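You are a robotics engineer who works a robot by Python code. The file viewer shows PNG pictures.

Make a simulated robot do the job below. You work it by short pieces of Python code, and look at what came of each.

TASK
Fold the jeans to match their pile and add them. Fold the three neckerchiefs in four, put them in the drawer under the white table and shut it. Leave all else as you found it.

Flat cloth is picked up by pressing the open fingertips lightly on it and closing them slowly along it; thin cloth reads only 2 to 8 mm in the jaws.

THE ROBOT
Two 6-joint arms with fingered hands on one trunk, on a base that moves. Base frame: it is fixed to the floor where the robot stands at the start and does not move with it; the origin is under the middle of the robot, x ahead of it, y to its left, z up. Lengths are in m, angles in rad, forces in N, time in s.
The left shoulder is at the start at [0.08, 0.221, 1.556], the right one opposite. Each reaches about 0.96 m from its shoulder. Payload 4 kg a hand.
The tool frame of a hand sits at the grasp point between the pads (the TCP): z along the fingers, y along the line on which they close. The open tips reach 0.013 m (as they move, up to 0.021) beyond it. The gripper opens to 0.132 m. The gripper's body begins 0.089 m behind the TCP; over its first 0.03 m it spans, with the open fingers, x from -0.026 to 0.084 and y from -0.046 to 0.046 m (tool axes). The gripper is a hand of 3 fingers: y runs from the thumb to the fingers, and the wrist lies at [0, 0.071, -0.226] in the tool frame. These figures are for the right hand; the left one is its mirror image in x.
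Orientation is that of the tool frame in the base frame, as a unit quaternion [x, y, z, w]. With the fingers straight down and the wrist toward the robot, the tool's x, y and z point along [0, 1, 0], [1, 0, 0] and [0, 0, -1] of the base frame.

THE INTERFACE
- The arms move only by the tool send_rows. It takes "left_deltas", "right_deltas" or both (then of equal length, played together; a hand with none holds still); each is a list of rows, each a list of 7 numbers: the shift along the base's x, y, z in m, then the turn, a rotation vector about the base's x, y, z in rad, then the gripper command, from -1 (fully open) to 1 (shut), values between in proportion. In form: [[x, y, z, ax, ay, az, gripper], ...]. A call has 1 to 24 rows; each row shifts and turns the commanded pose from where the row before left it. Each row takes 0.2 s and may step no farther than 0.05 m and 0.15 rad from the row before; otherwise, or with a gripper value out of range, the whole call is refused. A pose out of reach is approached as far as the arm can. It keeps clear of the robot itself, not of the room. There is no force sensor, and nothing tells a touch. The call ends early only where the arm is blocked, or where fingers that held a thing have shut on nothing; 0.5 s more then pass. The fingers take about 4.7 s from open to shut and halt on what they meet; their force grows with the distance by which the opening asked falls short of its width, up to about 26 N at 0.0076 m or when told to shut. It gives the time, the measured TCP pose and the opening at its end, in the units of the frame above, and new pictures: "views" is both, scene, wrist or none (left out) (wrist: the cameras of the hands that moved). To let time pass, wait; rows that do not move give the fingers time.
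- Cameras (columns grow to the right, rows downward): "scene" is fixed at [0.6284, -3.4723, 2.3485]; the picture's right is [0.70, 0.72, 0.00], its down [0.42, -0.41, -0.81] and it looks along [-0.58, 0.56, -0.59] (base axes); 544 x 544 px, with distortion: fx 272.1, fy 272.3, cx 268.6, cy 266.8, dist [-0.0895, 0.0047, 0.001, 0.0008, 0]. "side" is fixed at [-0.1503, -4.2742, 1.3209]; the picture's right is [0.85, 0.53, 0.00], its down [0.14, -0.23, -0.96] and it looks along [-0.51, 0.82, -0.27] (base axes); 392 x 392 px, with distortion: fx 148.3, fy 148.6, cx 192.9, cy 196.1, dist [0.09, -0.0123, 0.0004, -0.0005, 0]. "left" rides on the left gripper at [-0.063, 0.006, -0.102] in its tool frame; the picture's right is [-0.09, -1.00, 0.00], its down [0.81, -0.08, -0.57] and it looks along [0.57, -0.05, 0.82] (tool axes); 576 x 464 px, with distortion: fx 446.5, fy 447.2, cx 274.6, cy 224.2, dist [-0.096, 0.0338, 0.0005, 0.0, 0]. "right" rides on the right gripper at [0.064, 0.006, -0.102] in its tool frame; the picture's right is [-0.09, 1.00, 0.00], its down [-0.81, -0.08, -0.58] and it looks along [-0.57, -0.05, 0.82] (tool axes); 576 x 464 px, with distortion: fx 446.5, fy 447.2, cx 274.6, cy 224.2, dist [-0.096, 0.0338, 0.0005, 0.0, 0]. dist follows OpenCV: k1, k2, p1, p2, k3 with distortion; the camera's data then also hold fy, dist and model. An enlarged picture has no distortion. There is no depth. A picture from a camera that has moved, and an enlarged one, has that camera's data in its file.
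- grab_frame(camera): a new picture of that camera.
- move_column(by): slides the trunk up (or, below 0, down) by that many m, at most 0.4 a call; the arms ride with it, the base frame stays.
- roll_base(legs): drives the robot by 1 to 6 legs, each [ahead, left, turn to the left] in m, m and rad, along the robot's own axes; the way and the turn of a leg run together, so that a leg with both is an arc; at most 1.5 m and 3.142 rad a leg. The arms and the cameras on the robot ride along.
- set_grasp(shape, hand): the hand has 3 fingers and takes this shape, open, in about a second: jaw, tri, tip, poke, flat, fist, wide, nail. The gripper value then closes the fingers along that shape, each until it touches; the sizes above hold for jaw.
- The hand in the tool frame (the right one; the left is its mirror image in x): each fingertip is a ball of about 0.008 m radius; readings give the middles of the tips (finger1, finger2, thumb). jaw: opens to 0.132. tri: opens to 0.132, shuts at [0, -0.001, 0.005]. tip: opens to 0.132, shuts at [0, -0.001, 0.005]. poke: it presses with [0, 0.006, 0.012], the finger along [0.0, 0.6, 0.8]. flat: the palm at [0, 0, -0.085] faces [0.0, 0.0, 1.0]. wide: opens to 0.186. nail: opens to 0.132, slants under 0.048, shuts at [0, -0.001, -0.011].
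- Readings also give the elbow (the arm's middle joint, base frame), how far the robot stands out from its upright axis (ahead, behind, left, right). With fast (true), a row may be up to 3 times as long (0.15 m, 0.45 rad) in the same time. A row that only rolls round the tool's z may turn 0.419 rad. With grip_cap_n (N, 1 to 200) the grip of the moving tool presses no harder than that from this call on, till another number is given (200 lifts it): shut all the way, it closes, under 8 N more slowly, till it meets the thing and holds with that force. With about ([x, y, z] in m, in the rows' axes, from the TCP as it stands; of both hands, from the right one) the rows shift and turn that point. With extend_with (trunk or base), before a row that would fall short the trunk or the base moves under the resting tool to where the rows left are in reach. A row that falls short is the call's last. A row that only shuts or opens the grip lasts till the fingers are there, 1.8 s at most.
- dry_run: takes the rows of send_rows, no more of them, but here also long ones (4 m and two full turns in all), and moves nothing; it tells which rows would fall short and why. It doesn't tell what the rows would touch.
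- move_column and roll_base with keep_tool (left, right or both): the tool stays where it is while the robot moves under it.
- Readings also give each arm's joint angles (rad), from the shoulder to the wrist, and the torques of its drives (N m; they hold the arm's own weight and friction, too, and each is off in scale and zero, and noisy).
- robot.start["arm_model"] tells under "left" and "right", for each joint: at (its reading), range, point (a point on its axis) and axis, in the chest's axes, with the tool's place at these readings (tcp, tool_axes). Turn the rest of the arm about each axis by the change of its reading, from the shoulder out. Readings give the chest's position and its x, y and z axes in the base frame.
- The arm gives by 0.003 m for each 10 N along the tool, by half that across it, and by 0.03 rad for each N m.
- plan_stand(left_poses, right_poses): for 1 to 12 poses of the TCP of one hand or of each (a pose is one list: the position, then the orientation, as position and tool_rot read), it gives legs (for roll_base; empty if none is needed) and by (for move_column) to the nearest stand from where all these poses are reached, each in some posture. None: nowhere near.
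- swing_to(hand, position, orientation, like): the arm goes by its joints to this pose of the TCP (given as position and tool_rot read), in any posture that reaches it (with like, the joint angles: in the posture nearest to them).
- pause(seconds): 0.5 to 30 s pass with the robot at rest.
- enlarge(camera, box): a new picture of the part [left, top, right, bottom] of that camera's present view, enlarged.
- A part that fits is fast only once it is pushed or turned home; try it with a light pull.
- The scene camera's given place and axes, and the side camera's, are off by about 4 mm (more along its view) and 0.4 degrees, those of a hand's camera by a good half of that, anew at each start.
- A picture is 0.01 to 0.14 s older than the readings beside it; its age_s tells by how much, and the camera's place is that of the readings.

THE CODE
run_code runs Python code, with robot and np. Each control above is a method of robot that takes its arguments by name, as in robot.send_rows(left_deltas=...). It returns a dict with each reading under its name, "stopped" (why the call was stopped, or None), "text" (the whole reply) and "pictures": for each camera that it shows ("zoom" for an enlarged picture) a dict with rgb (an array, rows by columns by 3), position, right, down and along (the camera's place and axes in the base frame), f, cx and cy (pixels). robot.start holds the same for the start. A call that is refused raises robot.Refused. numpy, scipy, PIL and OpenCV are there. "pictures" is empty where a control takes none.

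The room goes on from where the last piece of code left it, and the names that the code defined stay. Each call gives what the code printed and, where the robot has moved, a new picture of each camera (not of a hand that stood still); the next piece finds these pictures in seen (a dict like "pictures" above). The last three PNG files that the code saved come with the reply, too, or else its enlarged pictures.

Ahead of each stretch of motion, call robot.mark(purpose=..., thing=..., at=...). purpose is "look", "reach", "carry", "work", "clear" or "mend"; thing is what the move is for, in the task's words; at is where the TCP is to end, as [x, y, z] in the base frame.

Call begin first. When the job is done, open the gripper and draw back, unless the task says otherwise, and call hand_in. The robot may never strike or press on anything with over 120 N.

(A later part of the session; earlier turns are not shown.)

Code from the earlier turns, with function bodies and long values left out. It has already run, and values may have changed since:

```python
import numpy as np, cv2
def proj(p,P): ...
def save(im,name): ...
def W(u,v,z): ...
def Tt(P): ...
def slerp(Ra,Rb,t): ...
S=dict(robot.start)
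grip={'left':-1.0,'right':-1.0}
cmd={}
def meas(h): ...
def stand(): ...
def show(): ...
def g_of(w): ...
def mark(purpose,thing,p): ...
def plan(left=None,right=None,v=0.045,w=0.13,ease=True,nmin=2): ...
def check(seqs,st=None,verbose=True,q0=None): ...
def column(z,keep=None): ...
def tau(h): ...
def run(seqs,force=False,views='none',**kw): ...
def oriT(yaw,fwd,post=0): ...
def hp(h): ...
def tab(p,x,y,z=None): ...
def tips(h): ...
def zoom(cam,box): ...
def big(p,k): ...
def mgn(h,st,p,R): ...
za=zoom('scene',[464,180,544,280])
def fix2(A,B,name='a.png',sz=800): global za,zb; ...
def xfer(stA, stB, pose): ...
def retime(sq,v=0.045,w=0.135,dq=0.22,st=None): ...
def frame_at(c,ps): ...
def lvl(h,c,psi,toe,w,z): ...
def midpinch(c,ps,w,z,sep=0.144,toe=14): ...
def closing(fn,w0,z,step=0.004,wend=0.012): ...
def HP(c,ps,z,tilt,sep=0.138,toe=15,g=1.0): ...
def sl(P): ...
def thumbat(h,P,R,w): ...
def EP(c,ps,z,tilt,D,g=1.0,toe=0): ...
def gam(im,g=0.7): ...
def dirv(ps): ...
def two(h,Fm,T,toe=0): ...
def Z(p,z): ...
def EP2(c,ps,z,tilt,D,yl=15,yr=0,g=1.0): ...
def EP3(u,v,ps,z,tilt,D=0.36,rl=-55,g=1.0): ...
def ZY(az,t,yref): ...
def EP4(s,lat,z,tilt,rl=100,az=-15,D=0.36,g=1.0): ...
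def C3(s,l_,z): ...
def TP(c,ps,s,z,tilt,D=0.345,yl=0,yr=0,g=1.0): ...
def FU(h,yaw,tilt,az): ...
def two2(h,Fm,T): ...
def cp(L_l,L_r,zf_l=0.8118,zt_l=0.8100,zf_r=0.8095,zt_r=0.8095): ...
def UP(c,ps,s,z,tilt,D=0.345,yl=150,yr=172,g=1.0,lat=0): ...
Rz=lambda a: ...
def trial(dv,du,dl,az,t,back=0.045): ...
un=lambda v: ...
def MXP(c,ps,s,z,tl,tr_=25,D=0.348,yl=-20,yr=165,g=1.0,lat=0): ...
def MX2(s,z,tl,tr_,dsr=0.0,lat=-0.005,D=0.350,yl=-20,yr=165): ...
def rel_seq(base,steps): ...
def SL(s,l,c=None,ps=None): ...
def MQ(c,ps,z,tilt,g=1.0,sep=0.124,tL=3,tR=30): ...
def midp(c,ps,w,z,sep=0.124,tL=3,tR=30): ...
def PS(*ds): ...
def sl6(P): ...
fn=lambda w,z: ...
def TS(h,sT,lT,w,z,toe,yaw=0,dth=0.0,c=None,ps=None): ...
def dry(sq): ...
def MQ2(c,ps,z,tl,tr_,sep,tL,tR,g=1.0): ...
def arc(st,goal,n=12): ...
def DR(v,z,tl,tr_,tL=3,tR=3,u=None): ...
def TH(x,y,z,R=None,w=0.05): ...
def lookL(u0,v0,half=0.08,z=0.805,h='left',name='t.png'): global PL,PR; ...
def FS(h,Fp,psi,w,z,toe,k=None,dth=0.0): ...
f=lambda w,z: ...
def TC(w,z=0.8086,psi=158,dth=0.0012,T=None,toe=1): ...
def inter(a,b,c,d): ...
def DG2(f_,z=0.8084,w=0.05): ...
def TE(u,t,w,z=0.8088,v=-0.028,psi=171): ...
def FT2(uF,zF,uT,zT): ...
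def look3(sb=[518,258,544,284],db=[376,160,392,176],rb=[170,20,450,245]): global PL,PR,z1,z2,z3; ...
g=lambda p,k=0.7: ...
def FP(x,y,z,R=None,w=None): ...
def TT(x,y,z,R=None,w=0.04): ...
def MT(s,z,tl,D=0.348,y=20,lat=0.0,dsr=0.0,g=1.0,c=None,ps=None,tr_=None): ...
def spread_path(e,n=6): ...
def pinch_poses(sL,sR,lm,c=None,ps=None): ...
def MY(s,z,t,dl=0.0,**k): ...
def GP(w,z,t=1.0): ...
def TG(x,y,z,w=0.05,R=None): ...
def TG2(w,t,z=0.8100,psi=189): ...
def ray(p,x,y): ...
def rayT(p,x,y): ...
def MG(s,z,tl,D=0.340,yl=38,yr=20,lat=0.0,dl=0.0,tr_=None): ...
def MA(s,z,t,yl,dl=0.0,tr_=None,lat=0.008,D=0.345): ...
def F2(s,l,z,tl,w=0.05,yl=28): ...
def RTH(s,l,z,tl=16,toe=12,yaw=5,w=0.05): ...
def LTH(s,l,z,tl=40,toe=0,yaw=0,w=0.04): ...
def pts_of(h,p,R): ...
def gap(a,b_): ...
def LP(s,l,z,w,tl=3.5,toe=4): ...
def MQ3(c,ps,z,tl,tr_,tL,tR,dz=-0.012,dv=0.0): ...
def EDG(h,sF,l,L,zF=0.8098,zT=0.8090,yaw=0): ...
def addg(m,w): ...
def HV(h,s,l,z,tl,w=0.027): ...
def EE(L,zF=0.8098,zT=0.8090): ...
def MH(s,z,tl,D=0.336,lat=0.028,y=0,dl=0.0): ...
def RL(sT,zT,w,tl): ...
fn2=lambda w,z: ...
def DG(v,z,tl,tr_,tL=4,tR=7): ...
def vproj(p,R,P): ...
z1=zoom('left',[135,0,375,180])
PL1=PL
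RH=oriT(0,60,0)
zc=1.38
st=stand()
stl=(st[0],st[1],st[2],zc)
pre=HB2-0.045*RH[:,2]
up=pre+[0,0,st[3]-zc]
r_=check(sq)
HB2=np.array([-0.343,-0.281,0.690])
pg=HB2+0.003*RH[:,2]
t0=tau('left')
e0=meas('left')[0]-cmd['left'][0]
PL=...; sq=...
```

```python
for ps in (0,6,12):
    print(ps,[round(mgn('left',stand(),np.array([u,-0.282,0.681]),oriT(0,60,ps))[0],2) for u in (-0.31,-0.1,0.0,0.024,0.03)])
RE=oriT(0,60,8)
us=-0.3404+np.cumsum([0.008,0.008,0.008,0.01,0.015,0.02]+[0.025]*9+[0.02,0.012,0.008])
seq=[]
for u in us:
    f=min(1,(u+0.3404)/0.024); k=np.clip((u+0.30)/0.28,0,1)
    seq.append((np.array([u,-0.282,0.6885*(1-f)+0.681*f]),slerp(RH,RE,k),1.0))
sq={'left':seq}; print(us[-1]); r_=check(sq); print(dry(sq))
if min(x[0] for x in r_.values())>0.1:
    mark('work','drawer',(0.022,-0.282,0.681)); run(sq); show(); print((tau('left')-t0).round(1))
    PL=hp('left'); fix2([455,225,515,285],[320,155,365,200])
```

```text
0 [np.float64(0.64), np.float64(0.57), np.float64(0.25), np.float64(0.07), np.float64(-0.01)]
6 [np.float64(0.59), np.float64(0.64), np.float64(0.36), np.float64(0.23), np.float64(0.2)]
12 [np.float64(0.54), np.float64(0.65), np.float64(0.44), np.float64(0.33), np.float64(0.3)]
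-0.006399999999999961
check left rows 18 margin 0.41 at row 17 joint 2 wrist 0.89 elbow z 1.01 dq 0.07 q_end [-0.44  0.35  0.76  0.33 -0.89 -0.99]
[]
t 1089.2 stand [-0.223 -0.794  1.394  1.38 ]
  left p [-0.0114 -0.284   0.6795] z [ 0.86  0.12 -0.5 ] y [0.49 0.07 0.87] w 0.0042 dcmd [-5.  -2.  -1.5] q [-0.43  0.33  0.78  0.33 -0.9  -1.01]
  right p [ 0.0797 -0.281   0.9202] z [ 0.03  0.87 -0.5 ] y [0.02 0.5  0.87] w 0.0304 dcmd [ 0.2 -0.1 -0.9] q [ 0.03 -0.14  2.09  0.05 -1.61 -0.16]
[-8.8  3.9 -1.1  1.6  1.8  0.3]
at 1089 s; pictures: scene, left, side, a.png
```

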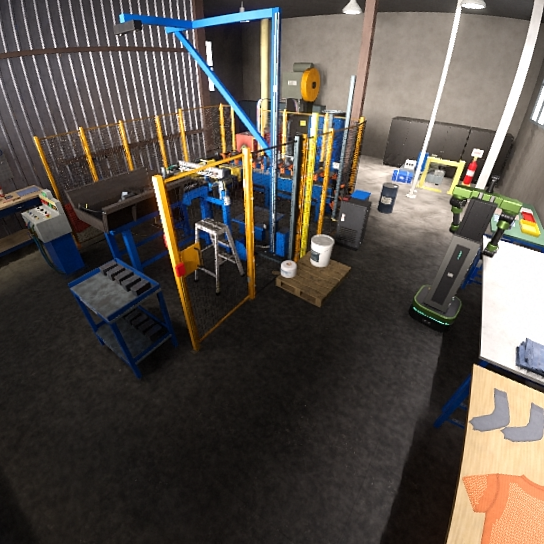

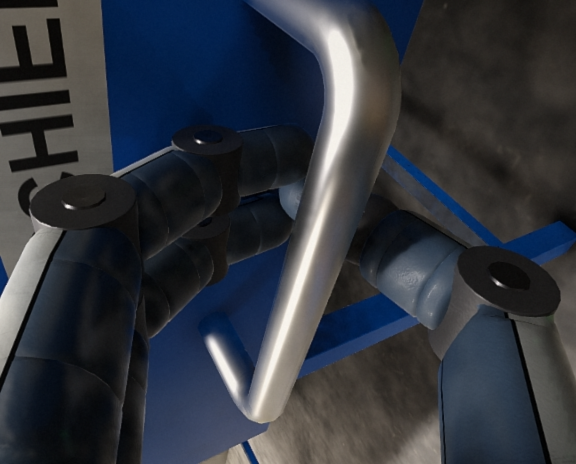

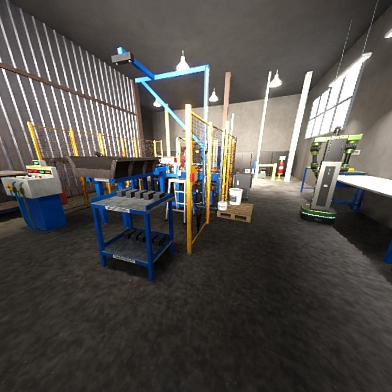

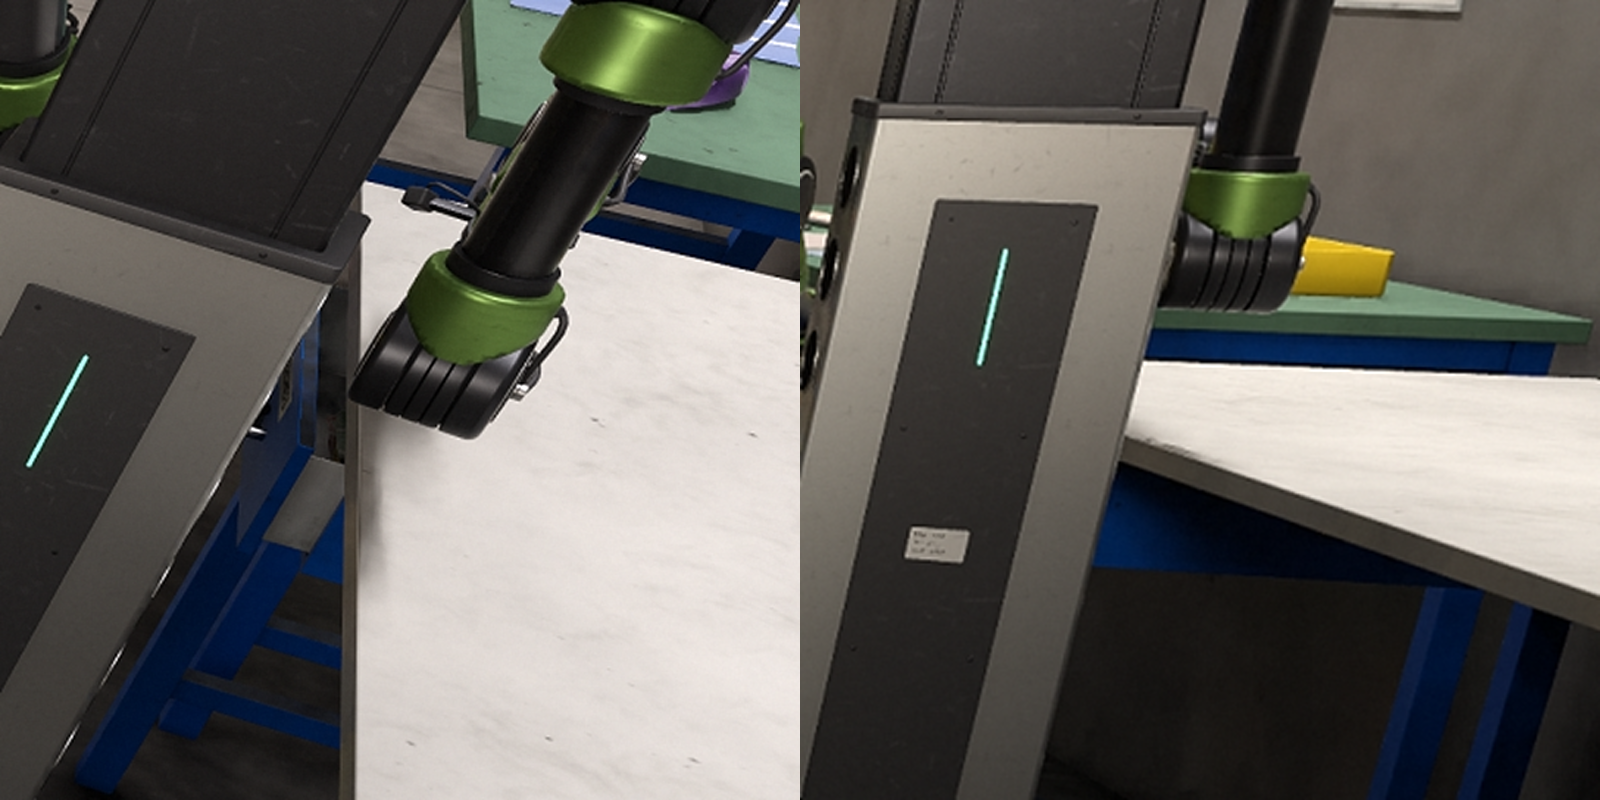

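```python
u=cmd['left'][0][0]; RE2=oriT(0,60,9)
run({'left':[(np.array([u+d,-0.282,0.681]),RE2,1.0) for d in (0.008,0.016,0.023,0.028)]}); u+=0.028
m=meas('left')[0][0]; print(round(u,4),round(m,4),round((m-u)*1000,1),(tau('left')-t0).round(1))
for i in range(5):
    u+=0.005
    run({'left':[(np.array([u,-0.282,0.681]),RE2,1.0)]})
    m2=meas('left')[0][0]; print(round(u,4),round(m2,4),round((m2-u)*1000,1),(tau('left')-t0).round(1))
    if m2-u<-0.0085: break
    m=m2
show(); PL=hp('left'); fix2([470,238,502,270],[320,155,365,200])
```

```text
0.0216 0.0164 -5.2 [-8.2  5.3 -1.1  1.4  2.   0.4]
0.0266 0.021 -5.6 [-8.4  6.3 -0.3  1.5  2.1  0.3]
0.0316 0.0262 -5.4 [-8.9  6.  -0.5  1.5  2.   0.3]
0.0366 0.0283 -8.3 [-10.9   7.8  -0.    1.9   2.2   0.2]
0.0416 0.0294 -12.2 [-13.7   9.8   0.7   2.4   2.6   0.2]
t 1093.2 stand [-0.223 -0.794  1.395  1.38 ]
  left p [ 0.0294 -0.2835  0.6801] z [ 0.86  0.13 -0.49] y [0.49 0.08 0.87] w 0.0046 dcmd [-12.2  -1.5  -0.9] q [-0.51  0.45  0.59  0.34 -0.81 -0.94]
  right p [ 0.0775 -0.2808  0.9207] z [ 0.03  0.86 -0.5 ] y [0.01 0.5  0.87] w 0.0304 dcmd [-2.   0.1 -0.4] q [ 0.03 -0.14  2.09  0.05 -1.61 -0.16]
at 1093 s; pictures: scene, left, side, a.png
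```

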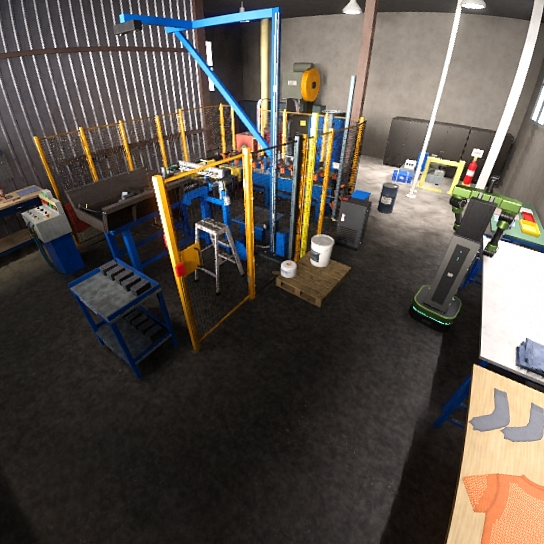

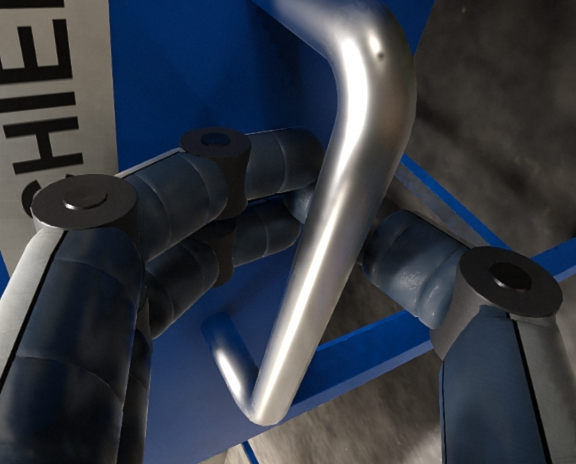

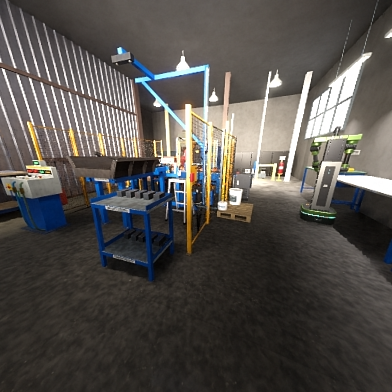

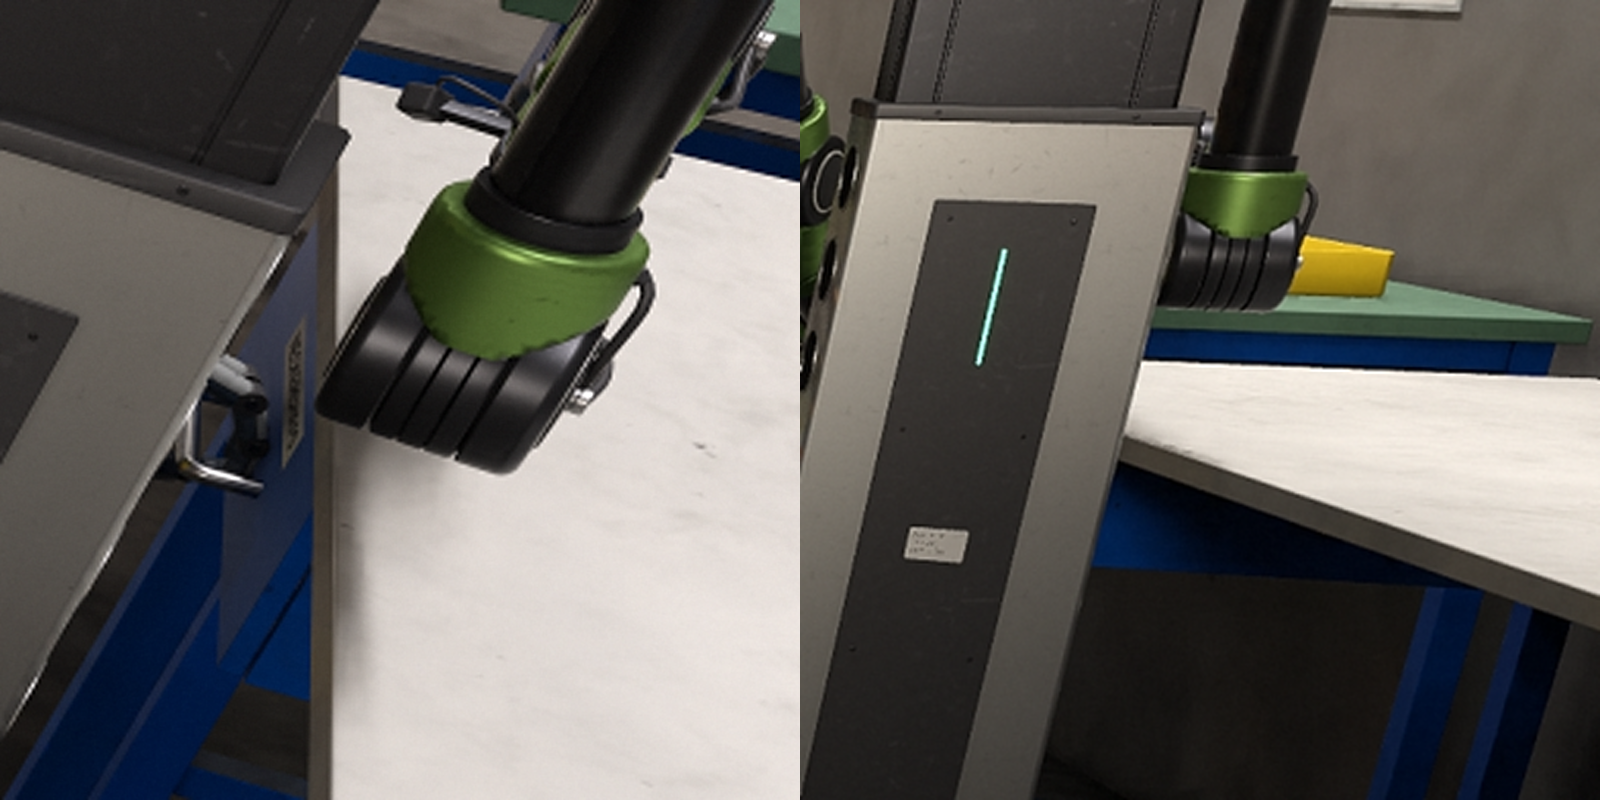

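```python
mark('clear','drawer handle',(-0.20,-0.33,0.86))
go=g_of(0.042)
run({'left':[(np.array([0.028,-0.282,0.680]),RE2,1.0),(np.array([0.018,-0.282,0.679]),RE2,go),(np.array([0.013,-0.282,0.681]),RE2,go),(np.array([0.013,-0.282,0.681]),RE2,go)]}); show(); print(tips('left'))
```

```text
t 1094.5 stand [-0.223 -0.794  1.395  1.38 ]
  left p [ 0.0106 -0.2833  0.6788] z [ 0.85  0.13 -0.5 ] y [0.5  0.08 0.86] w 0.048 dcmd [-2.4 -1.3 -2.2] q [-0.48  0.38  0.71  0.32 -0.86 -0.95]
  right p [ 0.0801 -0.2807  0.92  ] z [ 0.03  0.86 -0.5 ] y [0.02 0.5  0.86] w 0.0304 dcmd [ 0.5  0.2 -1.1] q [ 0.03 -0.14  2.1   0.05 -1.61 -0.16]
[array([ 0.02987646, -0.29249736,  0.70189156]), array([ 0.03078483, -0.26795257,  0.70569131]), array([-0.00096268, -0.28502237,  0.64972796])]
at 1095 s; pictures: scene, left, side
```

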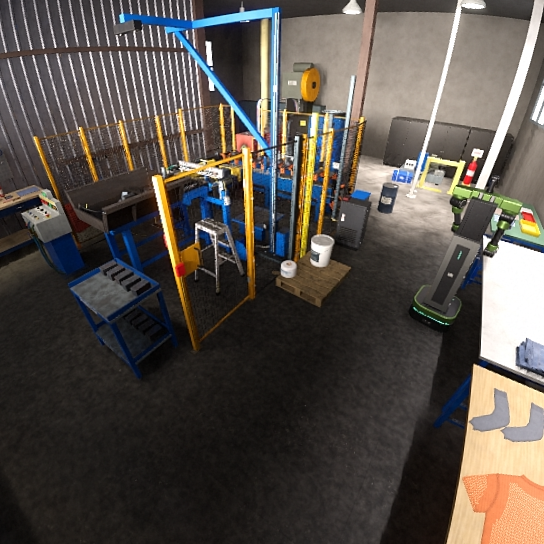

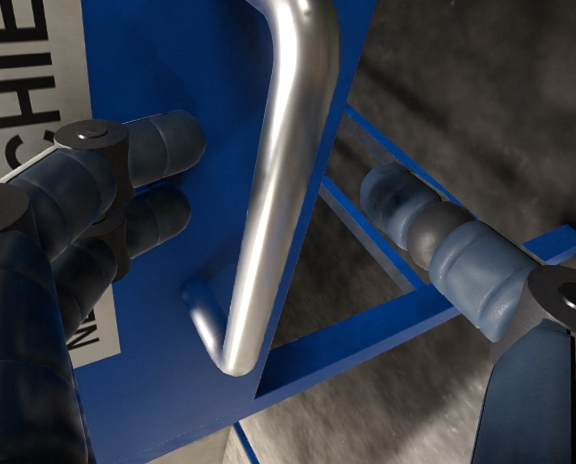

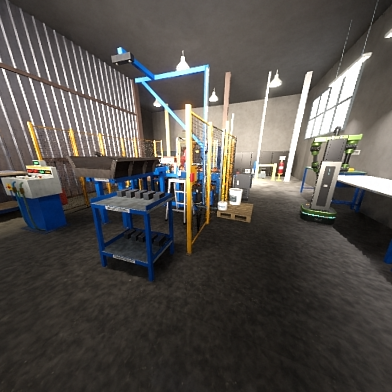

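```python
p0=cmd['left'][0]; pr,Rr=cmd['right']
wl=[(p0-0.07*RE2[:,2],RE2,go),(np.array([-0.20,-0.33,0.80]),oriT(0,58,15),-1.0)]
wr=[(pr,Rr,grip['right']),(pr+[0,-0.01,0.02],Rr,-1.0)]
sq=plan(left=wl,right=wr,v=[0.025,0.04]); r_=check(sq); print(dry(sq)); print(np.array([s[0] for s in sq['left']]).round(3))
if min(x[0] for x in r_.values())>0.1:
    run(sq); PL=hp('left'); save(big(PL,2)['rgb'],'r.png')
    mark('clear','drawer',(-0.20,-0.33,0.97)); column(1.55); show()
    fix2([465,238,505,278],[320,155,365,200])
```

```text
check left rows 9 margin 0.32 at row 8 joint 1 wrist 0.89 elbow z 1.00 dq 0.15 q_end [-0.07 -0.18  1.78  0.27 -1.46 -1.07]
check right rows 9 margin 0.34 at row 8 joint 4 wrist 1.61 elbow z 1.00 dq 0.02 q_end [ 0.03 -0.15  2.16  0.05 -1.67 -0.16]
[]
[[ 0.005 -0.283  0.686]
 [-0.013 -0.285  0.696]
 [-0.034 -0.289  0.708]
 [-0.057 -0.293  0.722]
 [-0.083 -0.299  0.737]
 [-0.113 -0.306  0.753]
 [-0.146 -0.315  0.771]
 [-0.181 -0.325  0.79 ]
 [-0.2   -0.33   0.8  ]]
t 1099.7 stand [-0.223 -0.794  1.394  1.55 ]
  left p [-0.1998 -0.3304  0.9684] z [ 0.82  0.22 -0.53] y [0.51 0.14 0.85] w 0.132 dcmd [0. 0. 0.] q [-0.08 -0.18  1.78  0.28 -1.45 -1.07]
  right p [ 0.0803 -0.2901  1.1094] z [ 0.03  0.86 -0.5 ] y [0.02 0.5  0.86] w 0.1308 dcmd [0. 0. 0.] q [ 0.04 -0.15  2.16  0.06 -1.66 -0.16]
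at 1100 s; pictures: scene, right, left, side, r.png, a.png
```

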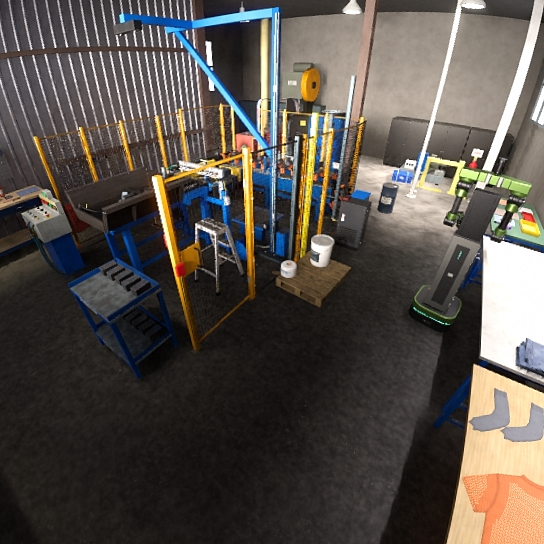

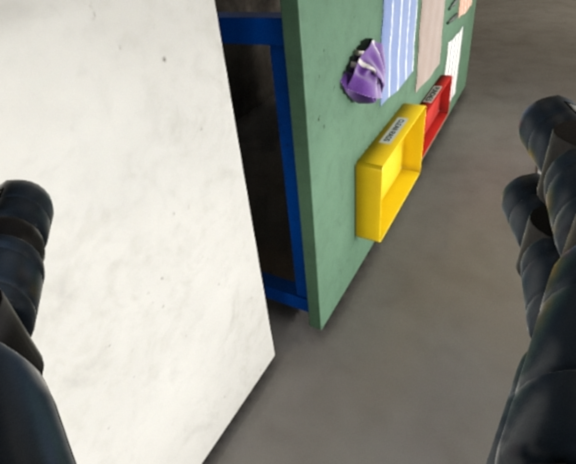

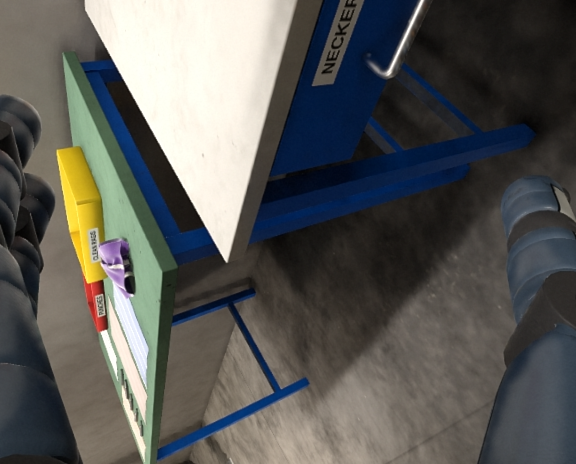

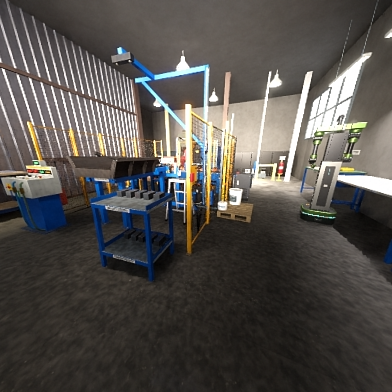

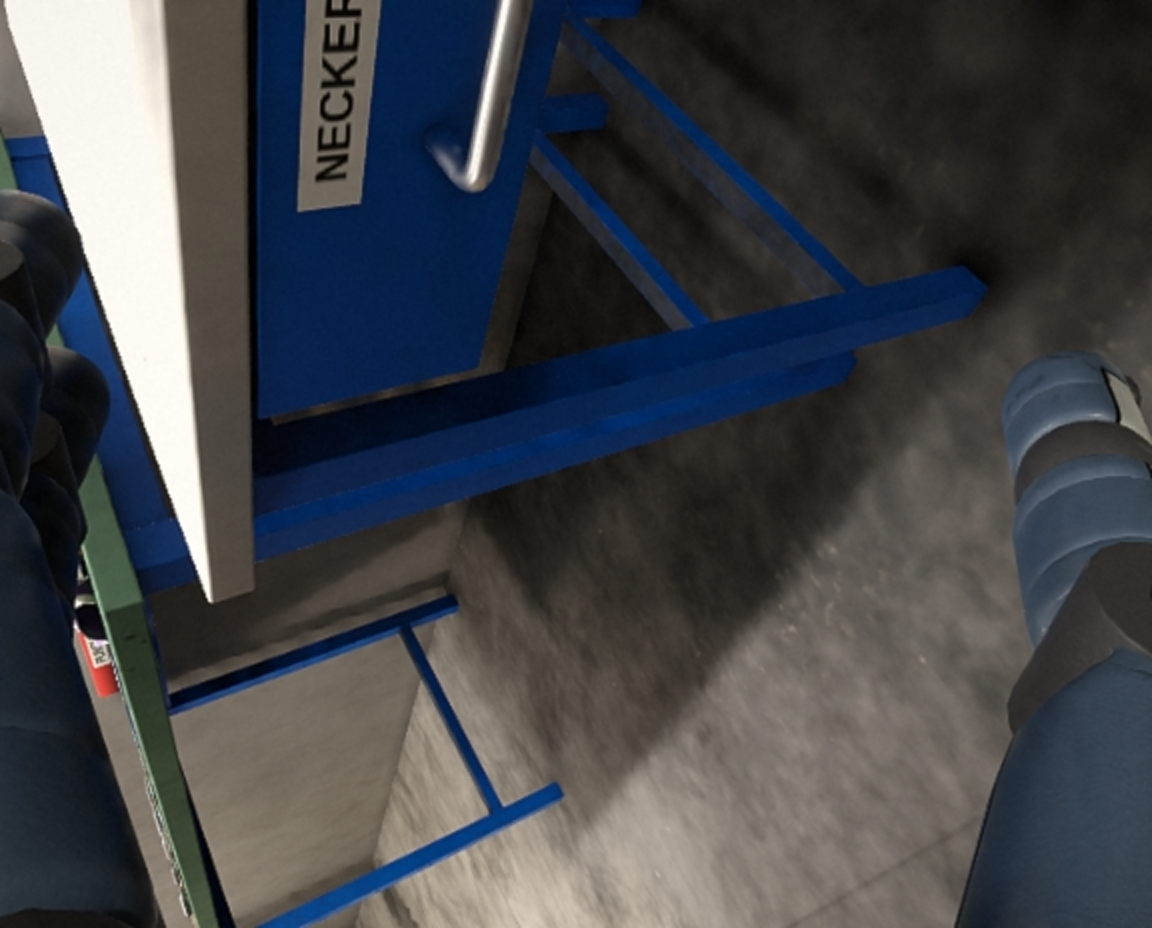

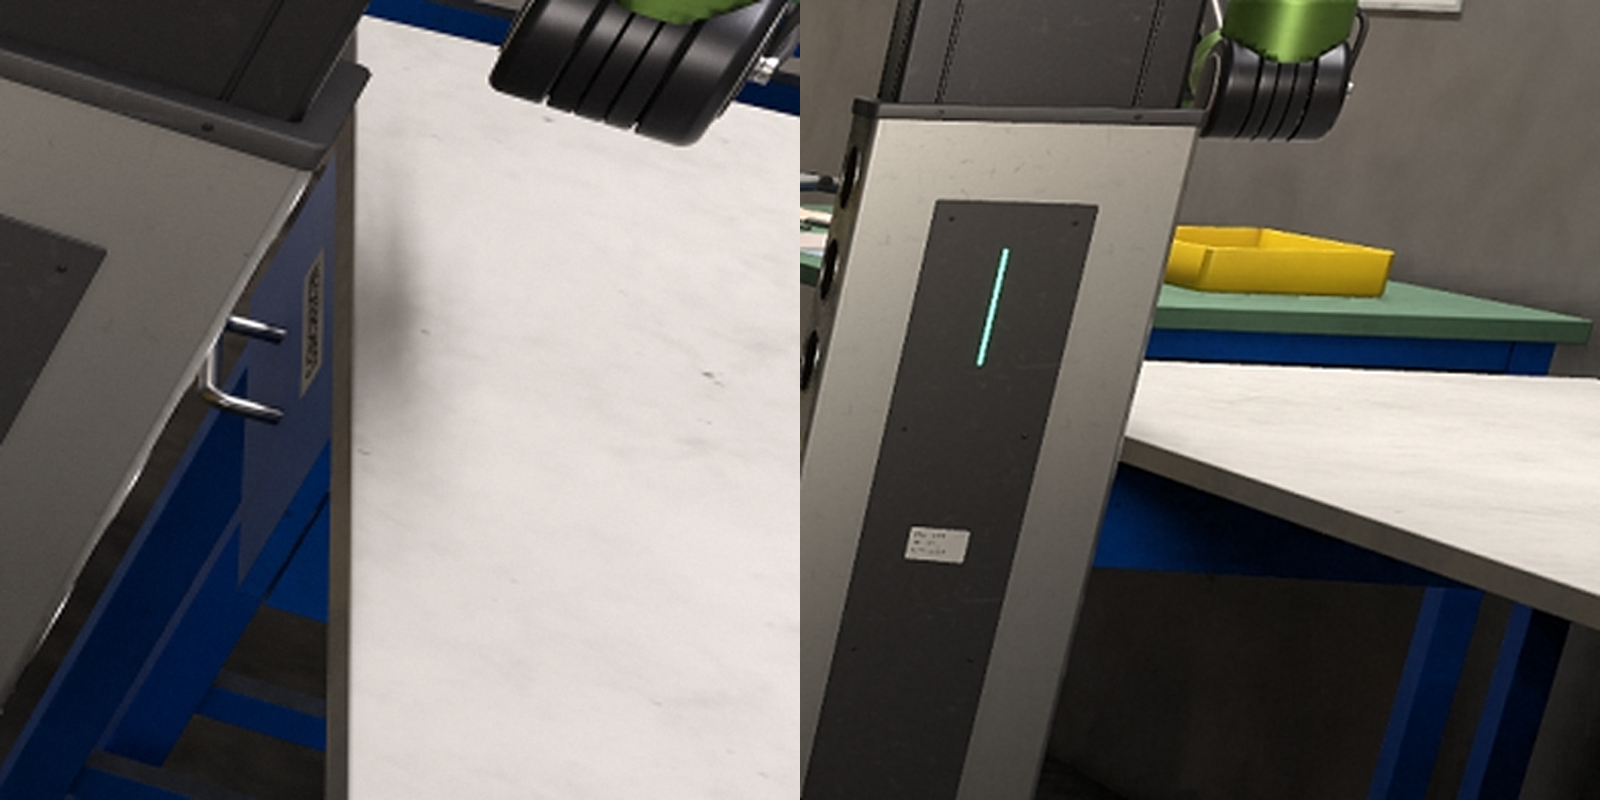

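```python
im=za['rgb'].copy()
for P_ in [(-0.008,-0.279+t,0.6925) for t in (-0.05,0,0.05)]+[(0.034,-0.279+t,0.6925) for t in (-0.06,0.06)]:
    x,y=proj(za,W(*P_)); cv2.circle(im,(int(x),int(y)),3,(255,0,0),-1)
save(im,'a.png')
zj=zoom('scene',[484,320,544,380]); zj=big(zj,900/zj['rgb'].shape[0]); save(zj['rgb'],'b.png')
s0=robot.start['pictures']['scene']['rgb']; s1=robot.grab_frame(camera='scene')['pictures']['scene']['rgb']
save(cv2.resize(np.hstack([s0[150:,380:],s1[150:,380:]]),None,fx=2.6,fy=2.6,interpolation=cv2.INTER_CUBIC),'c.png')
```

```text
at 1100 s; pictures: a.png, b.png, c.png
```

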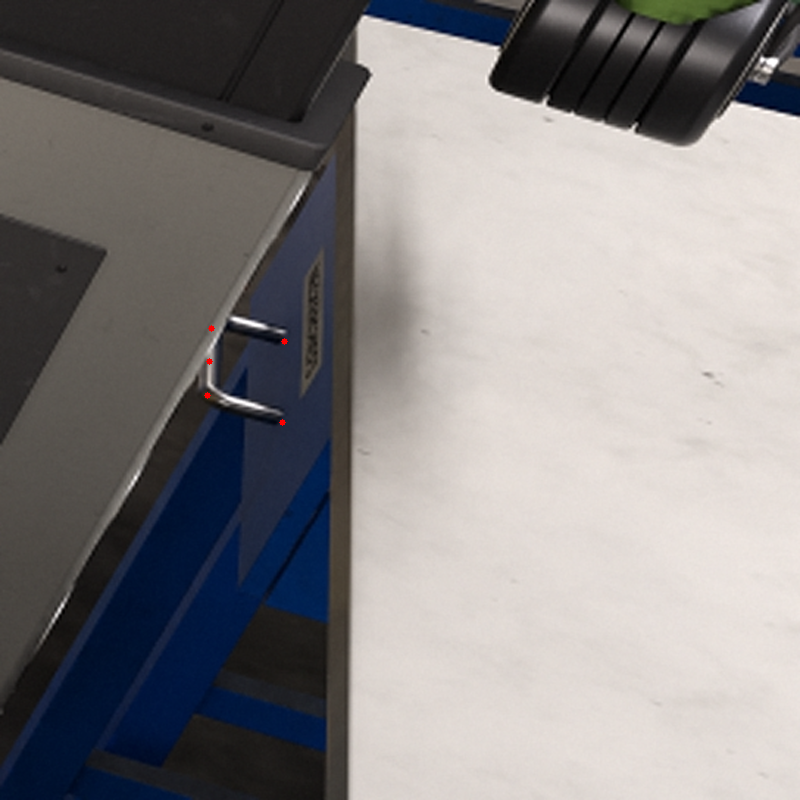

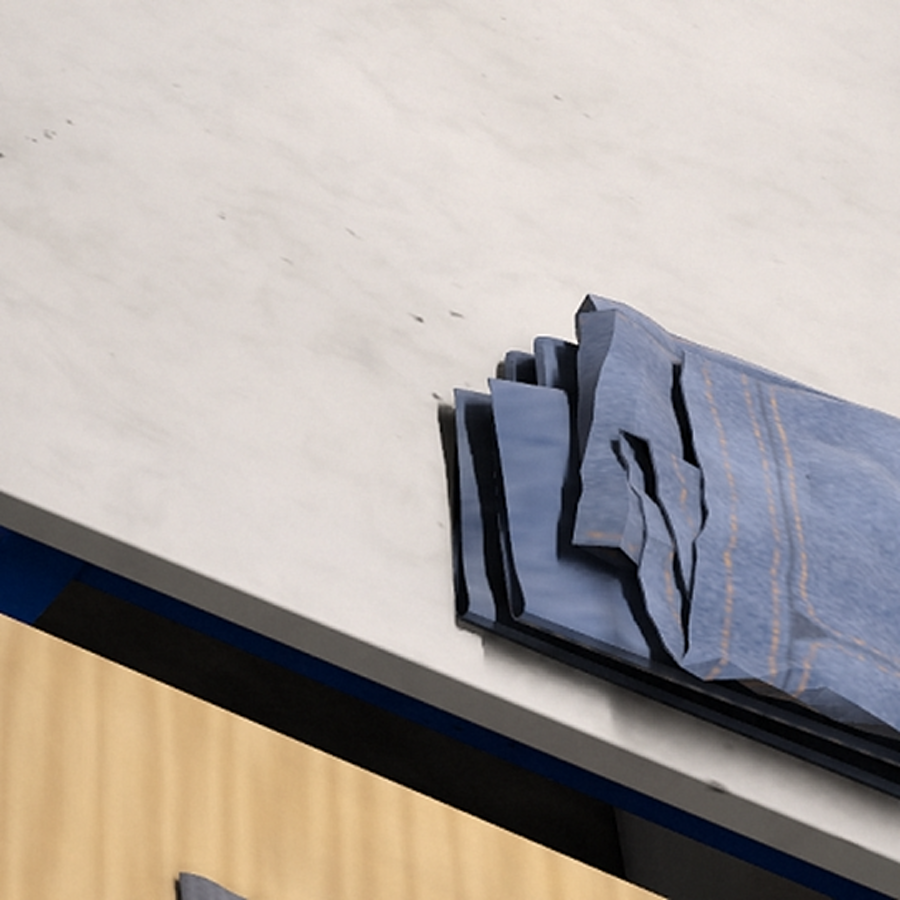

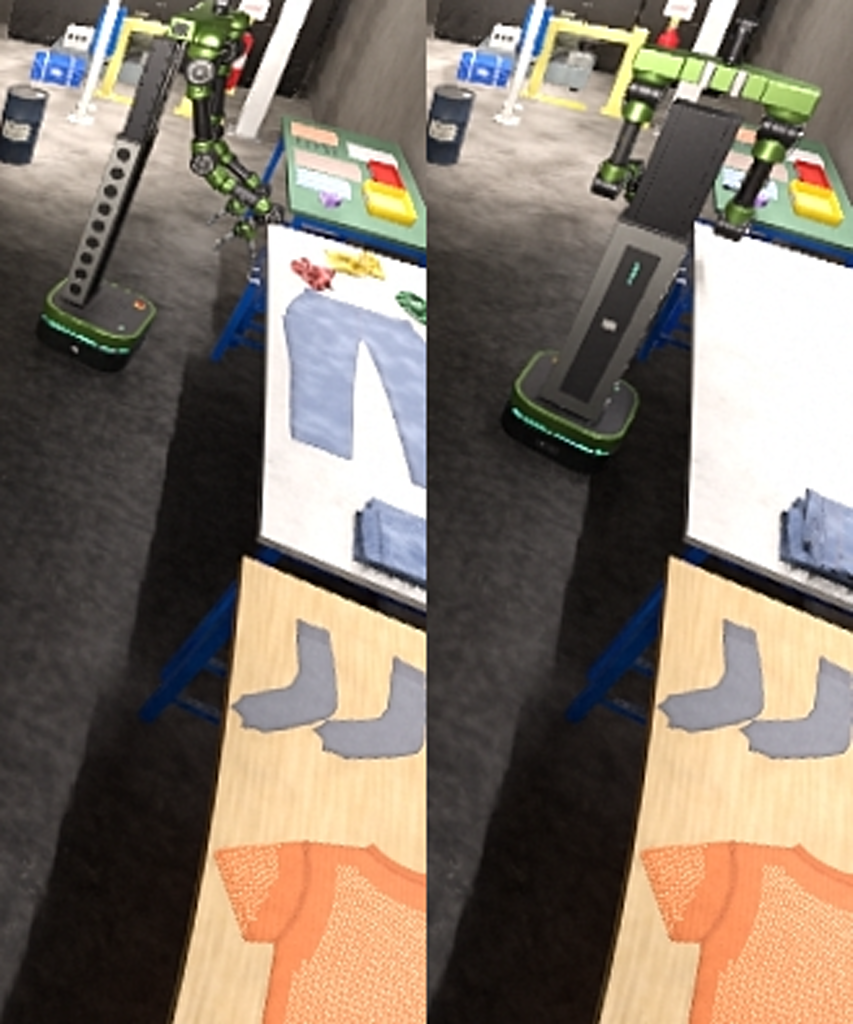

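Request:
hand_in()

```text
Handed in.
```

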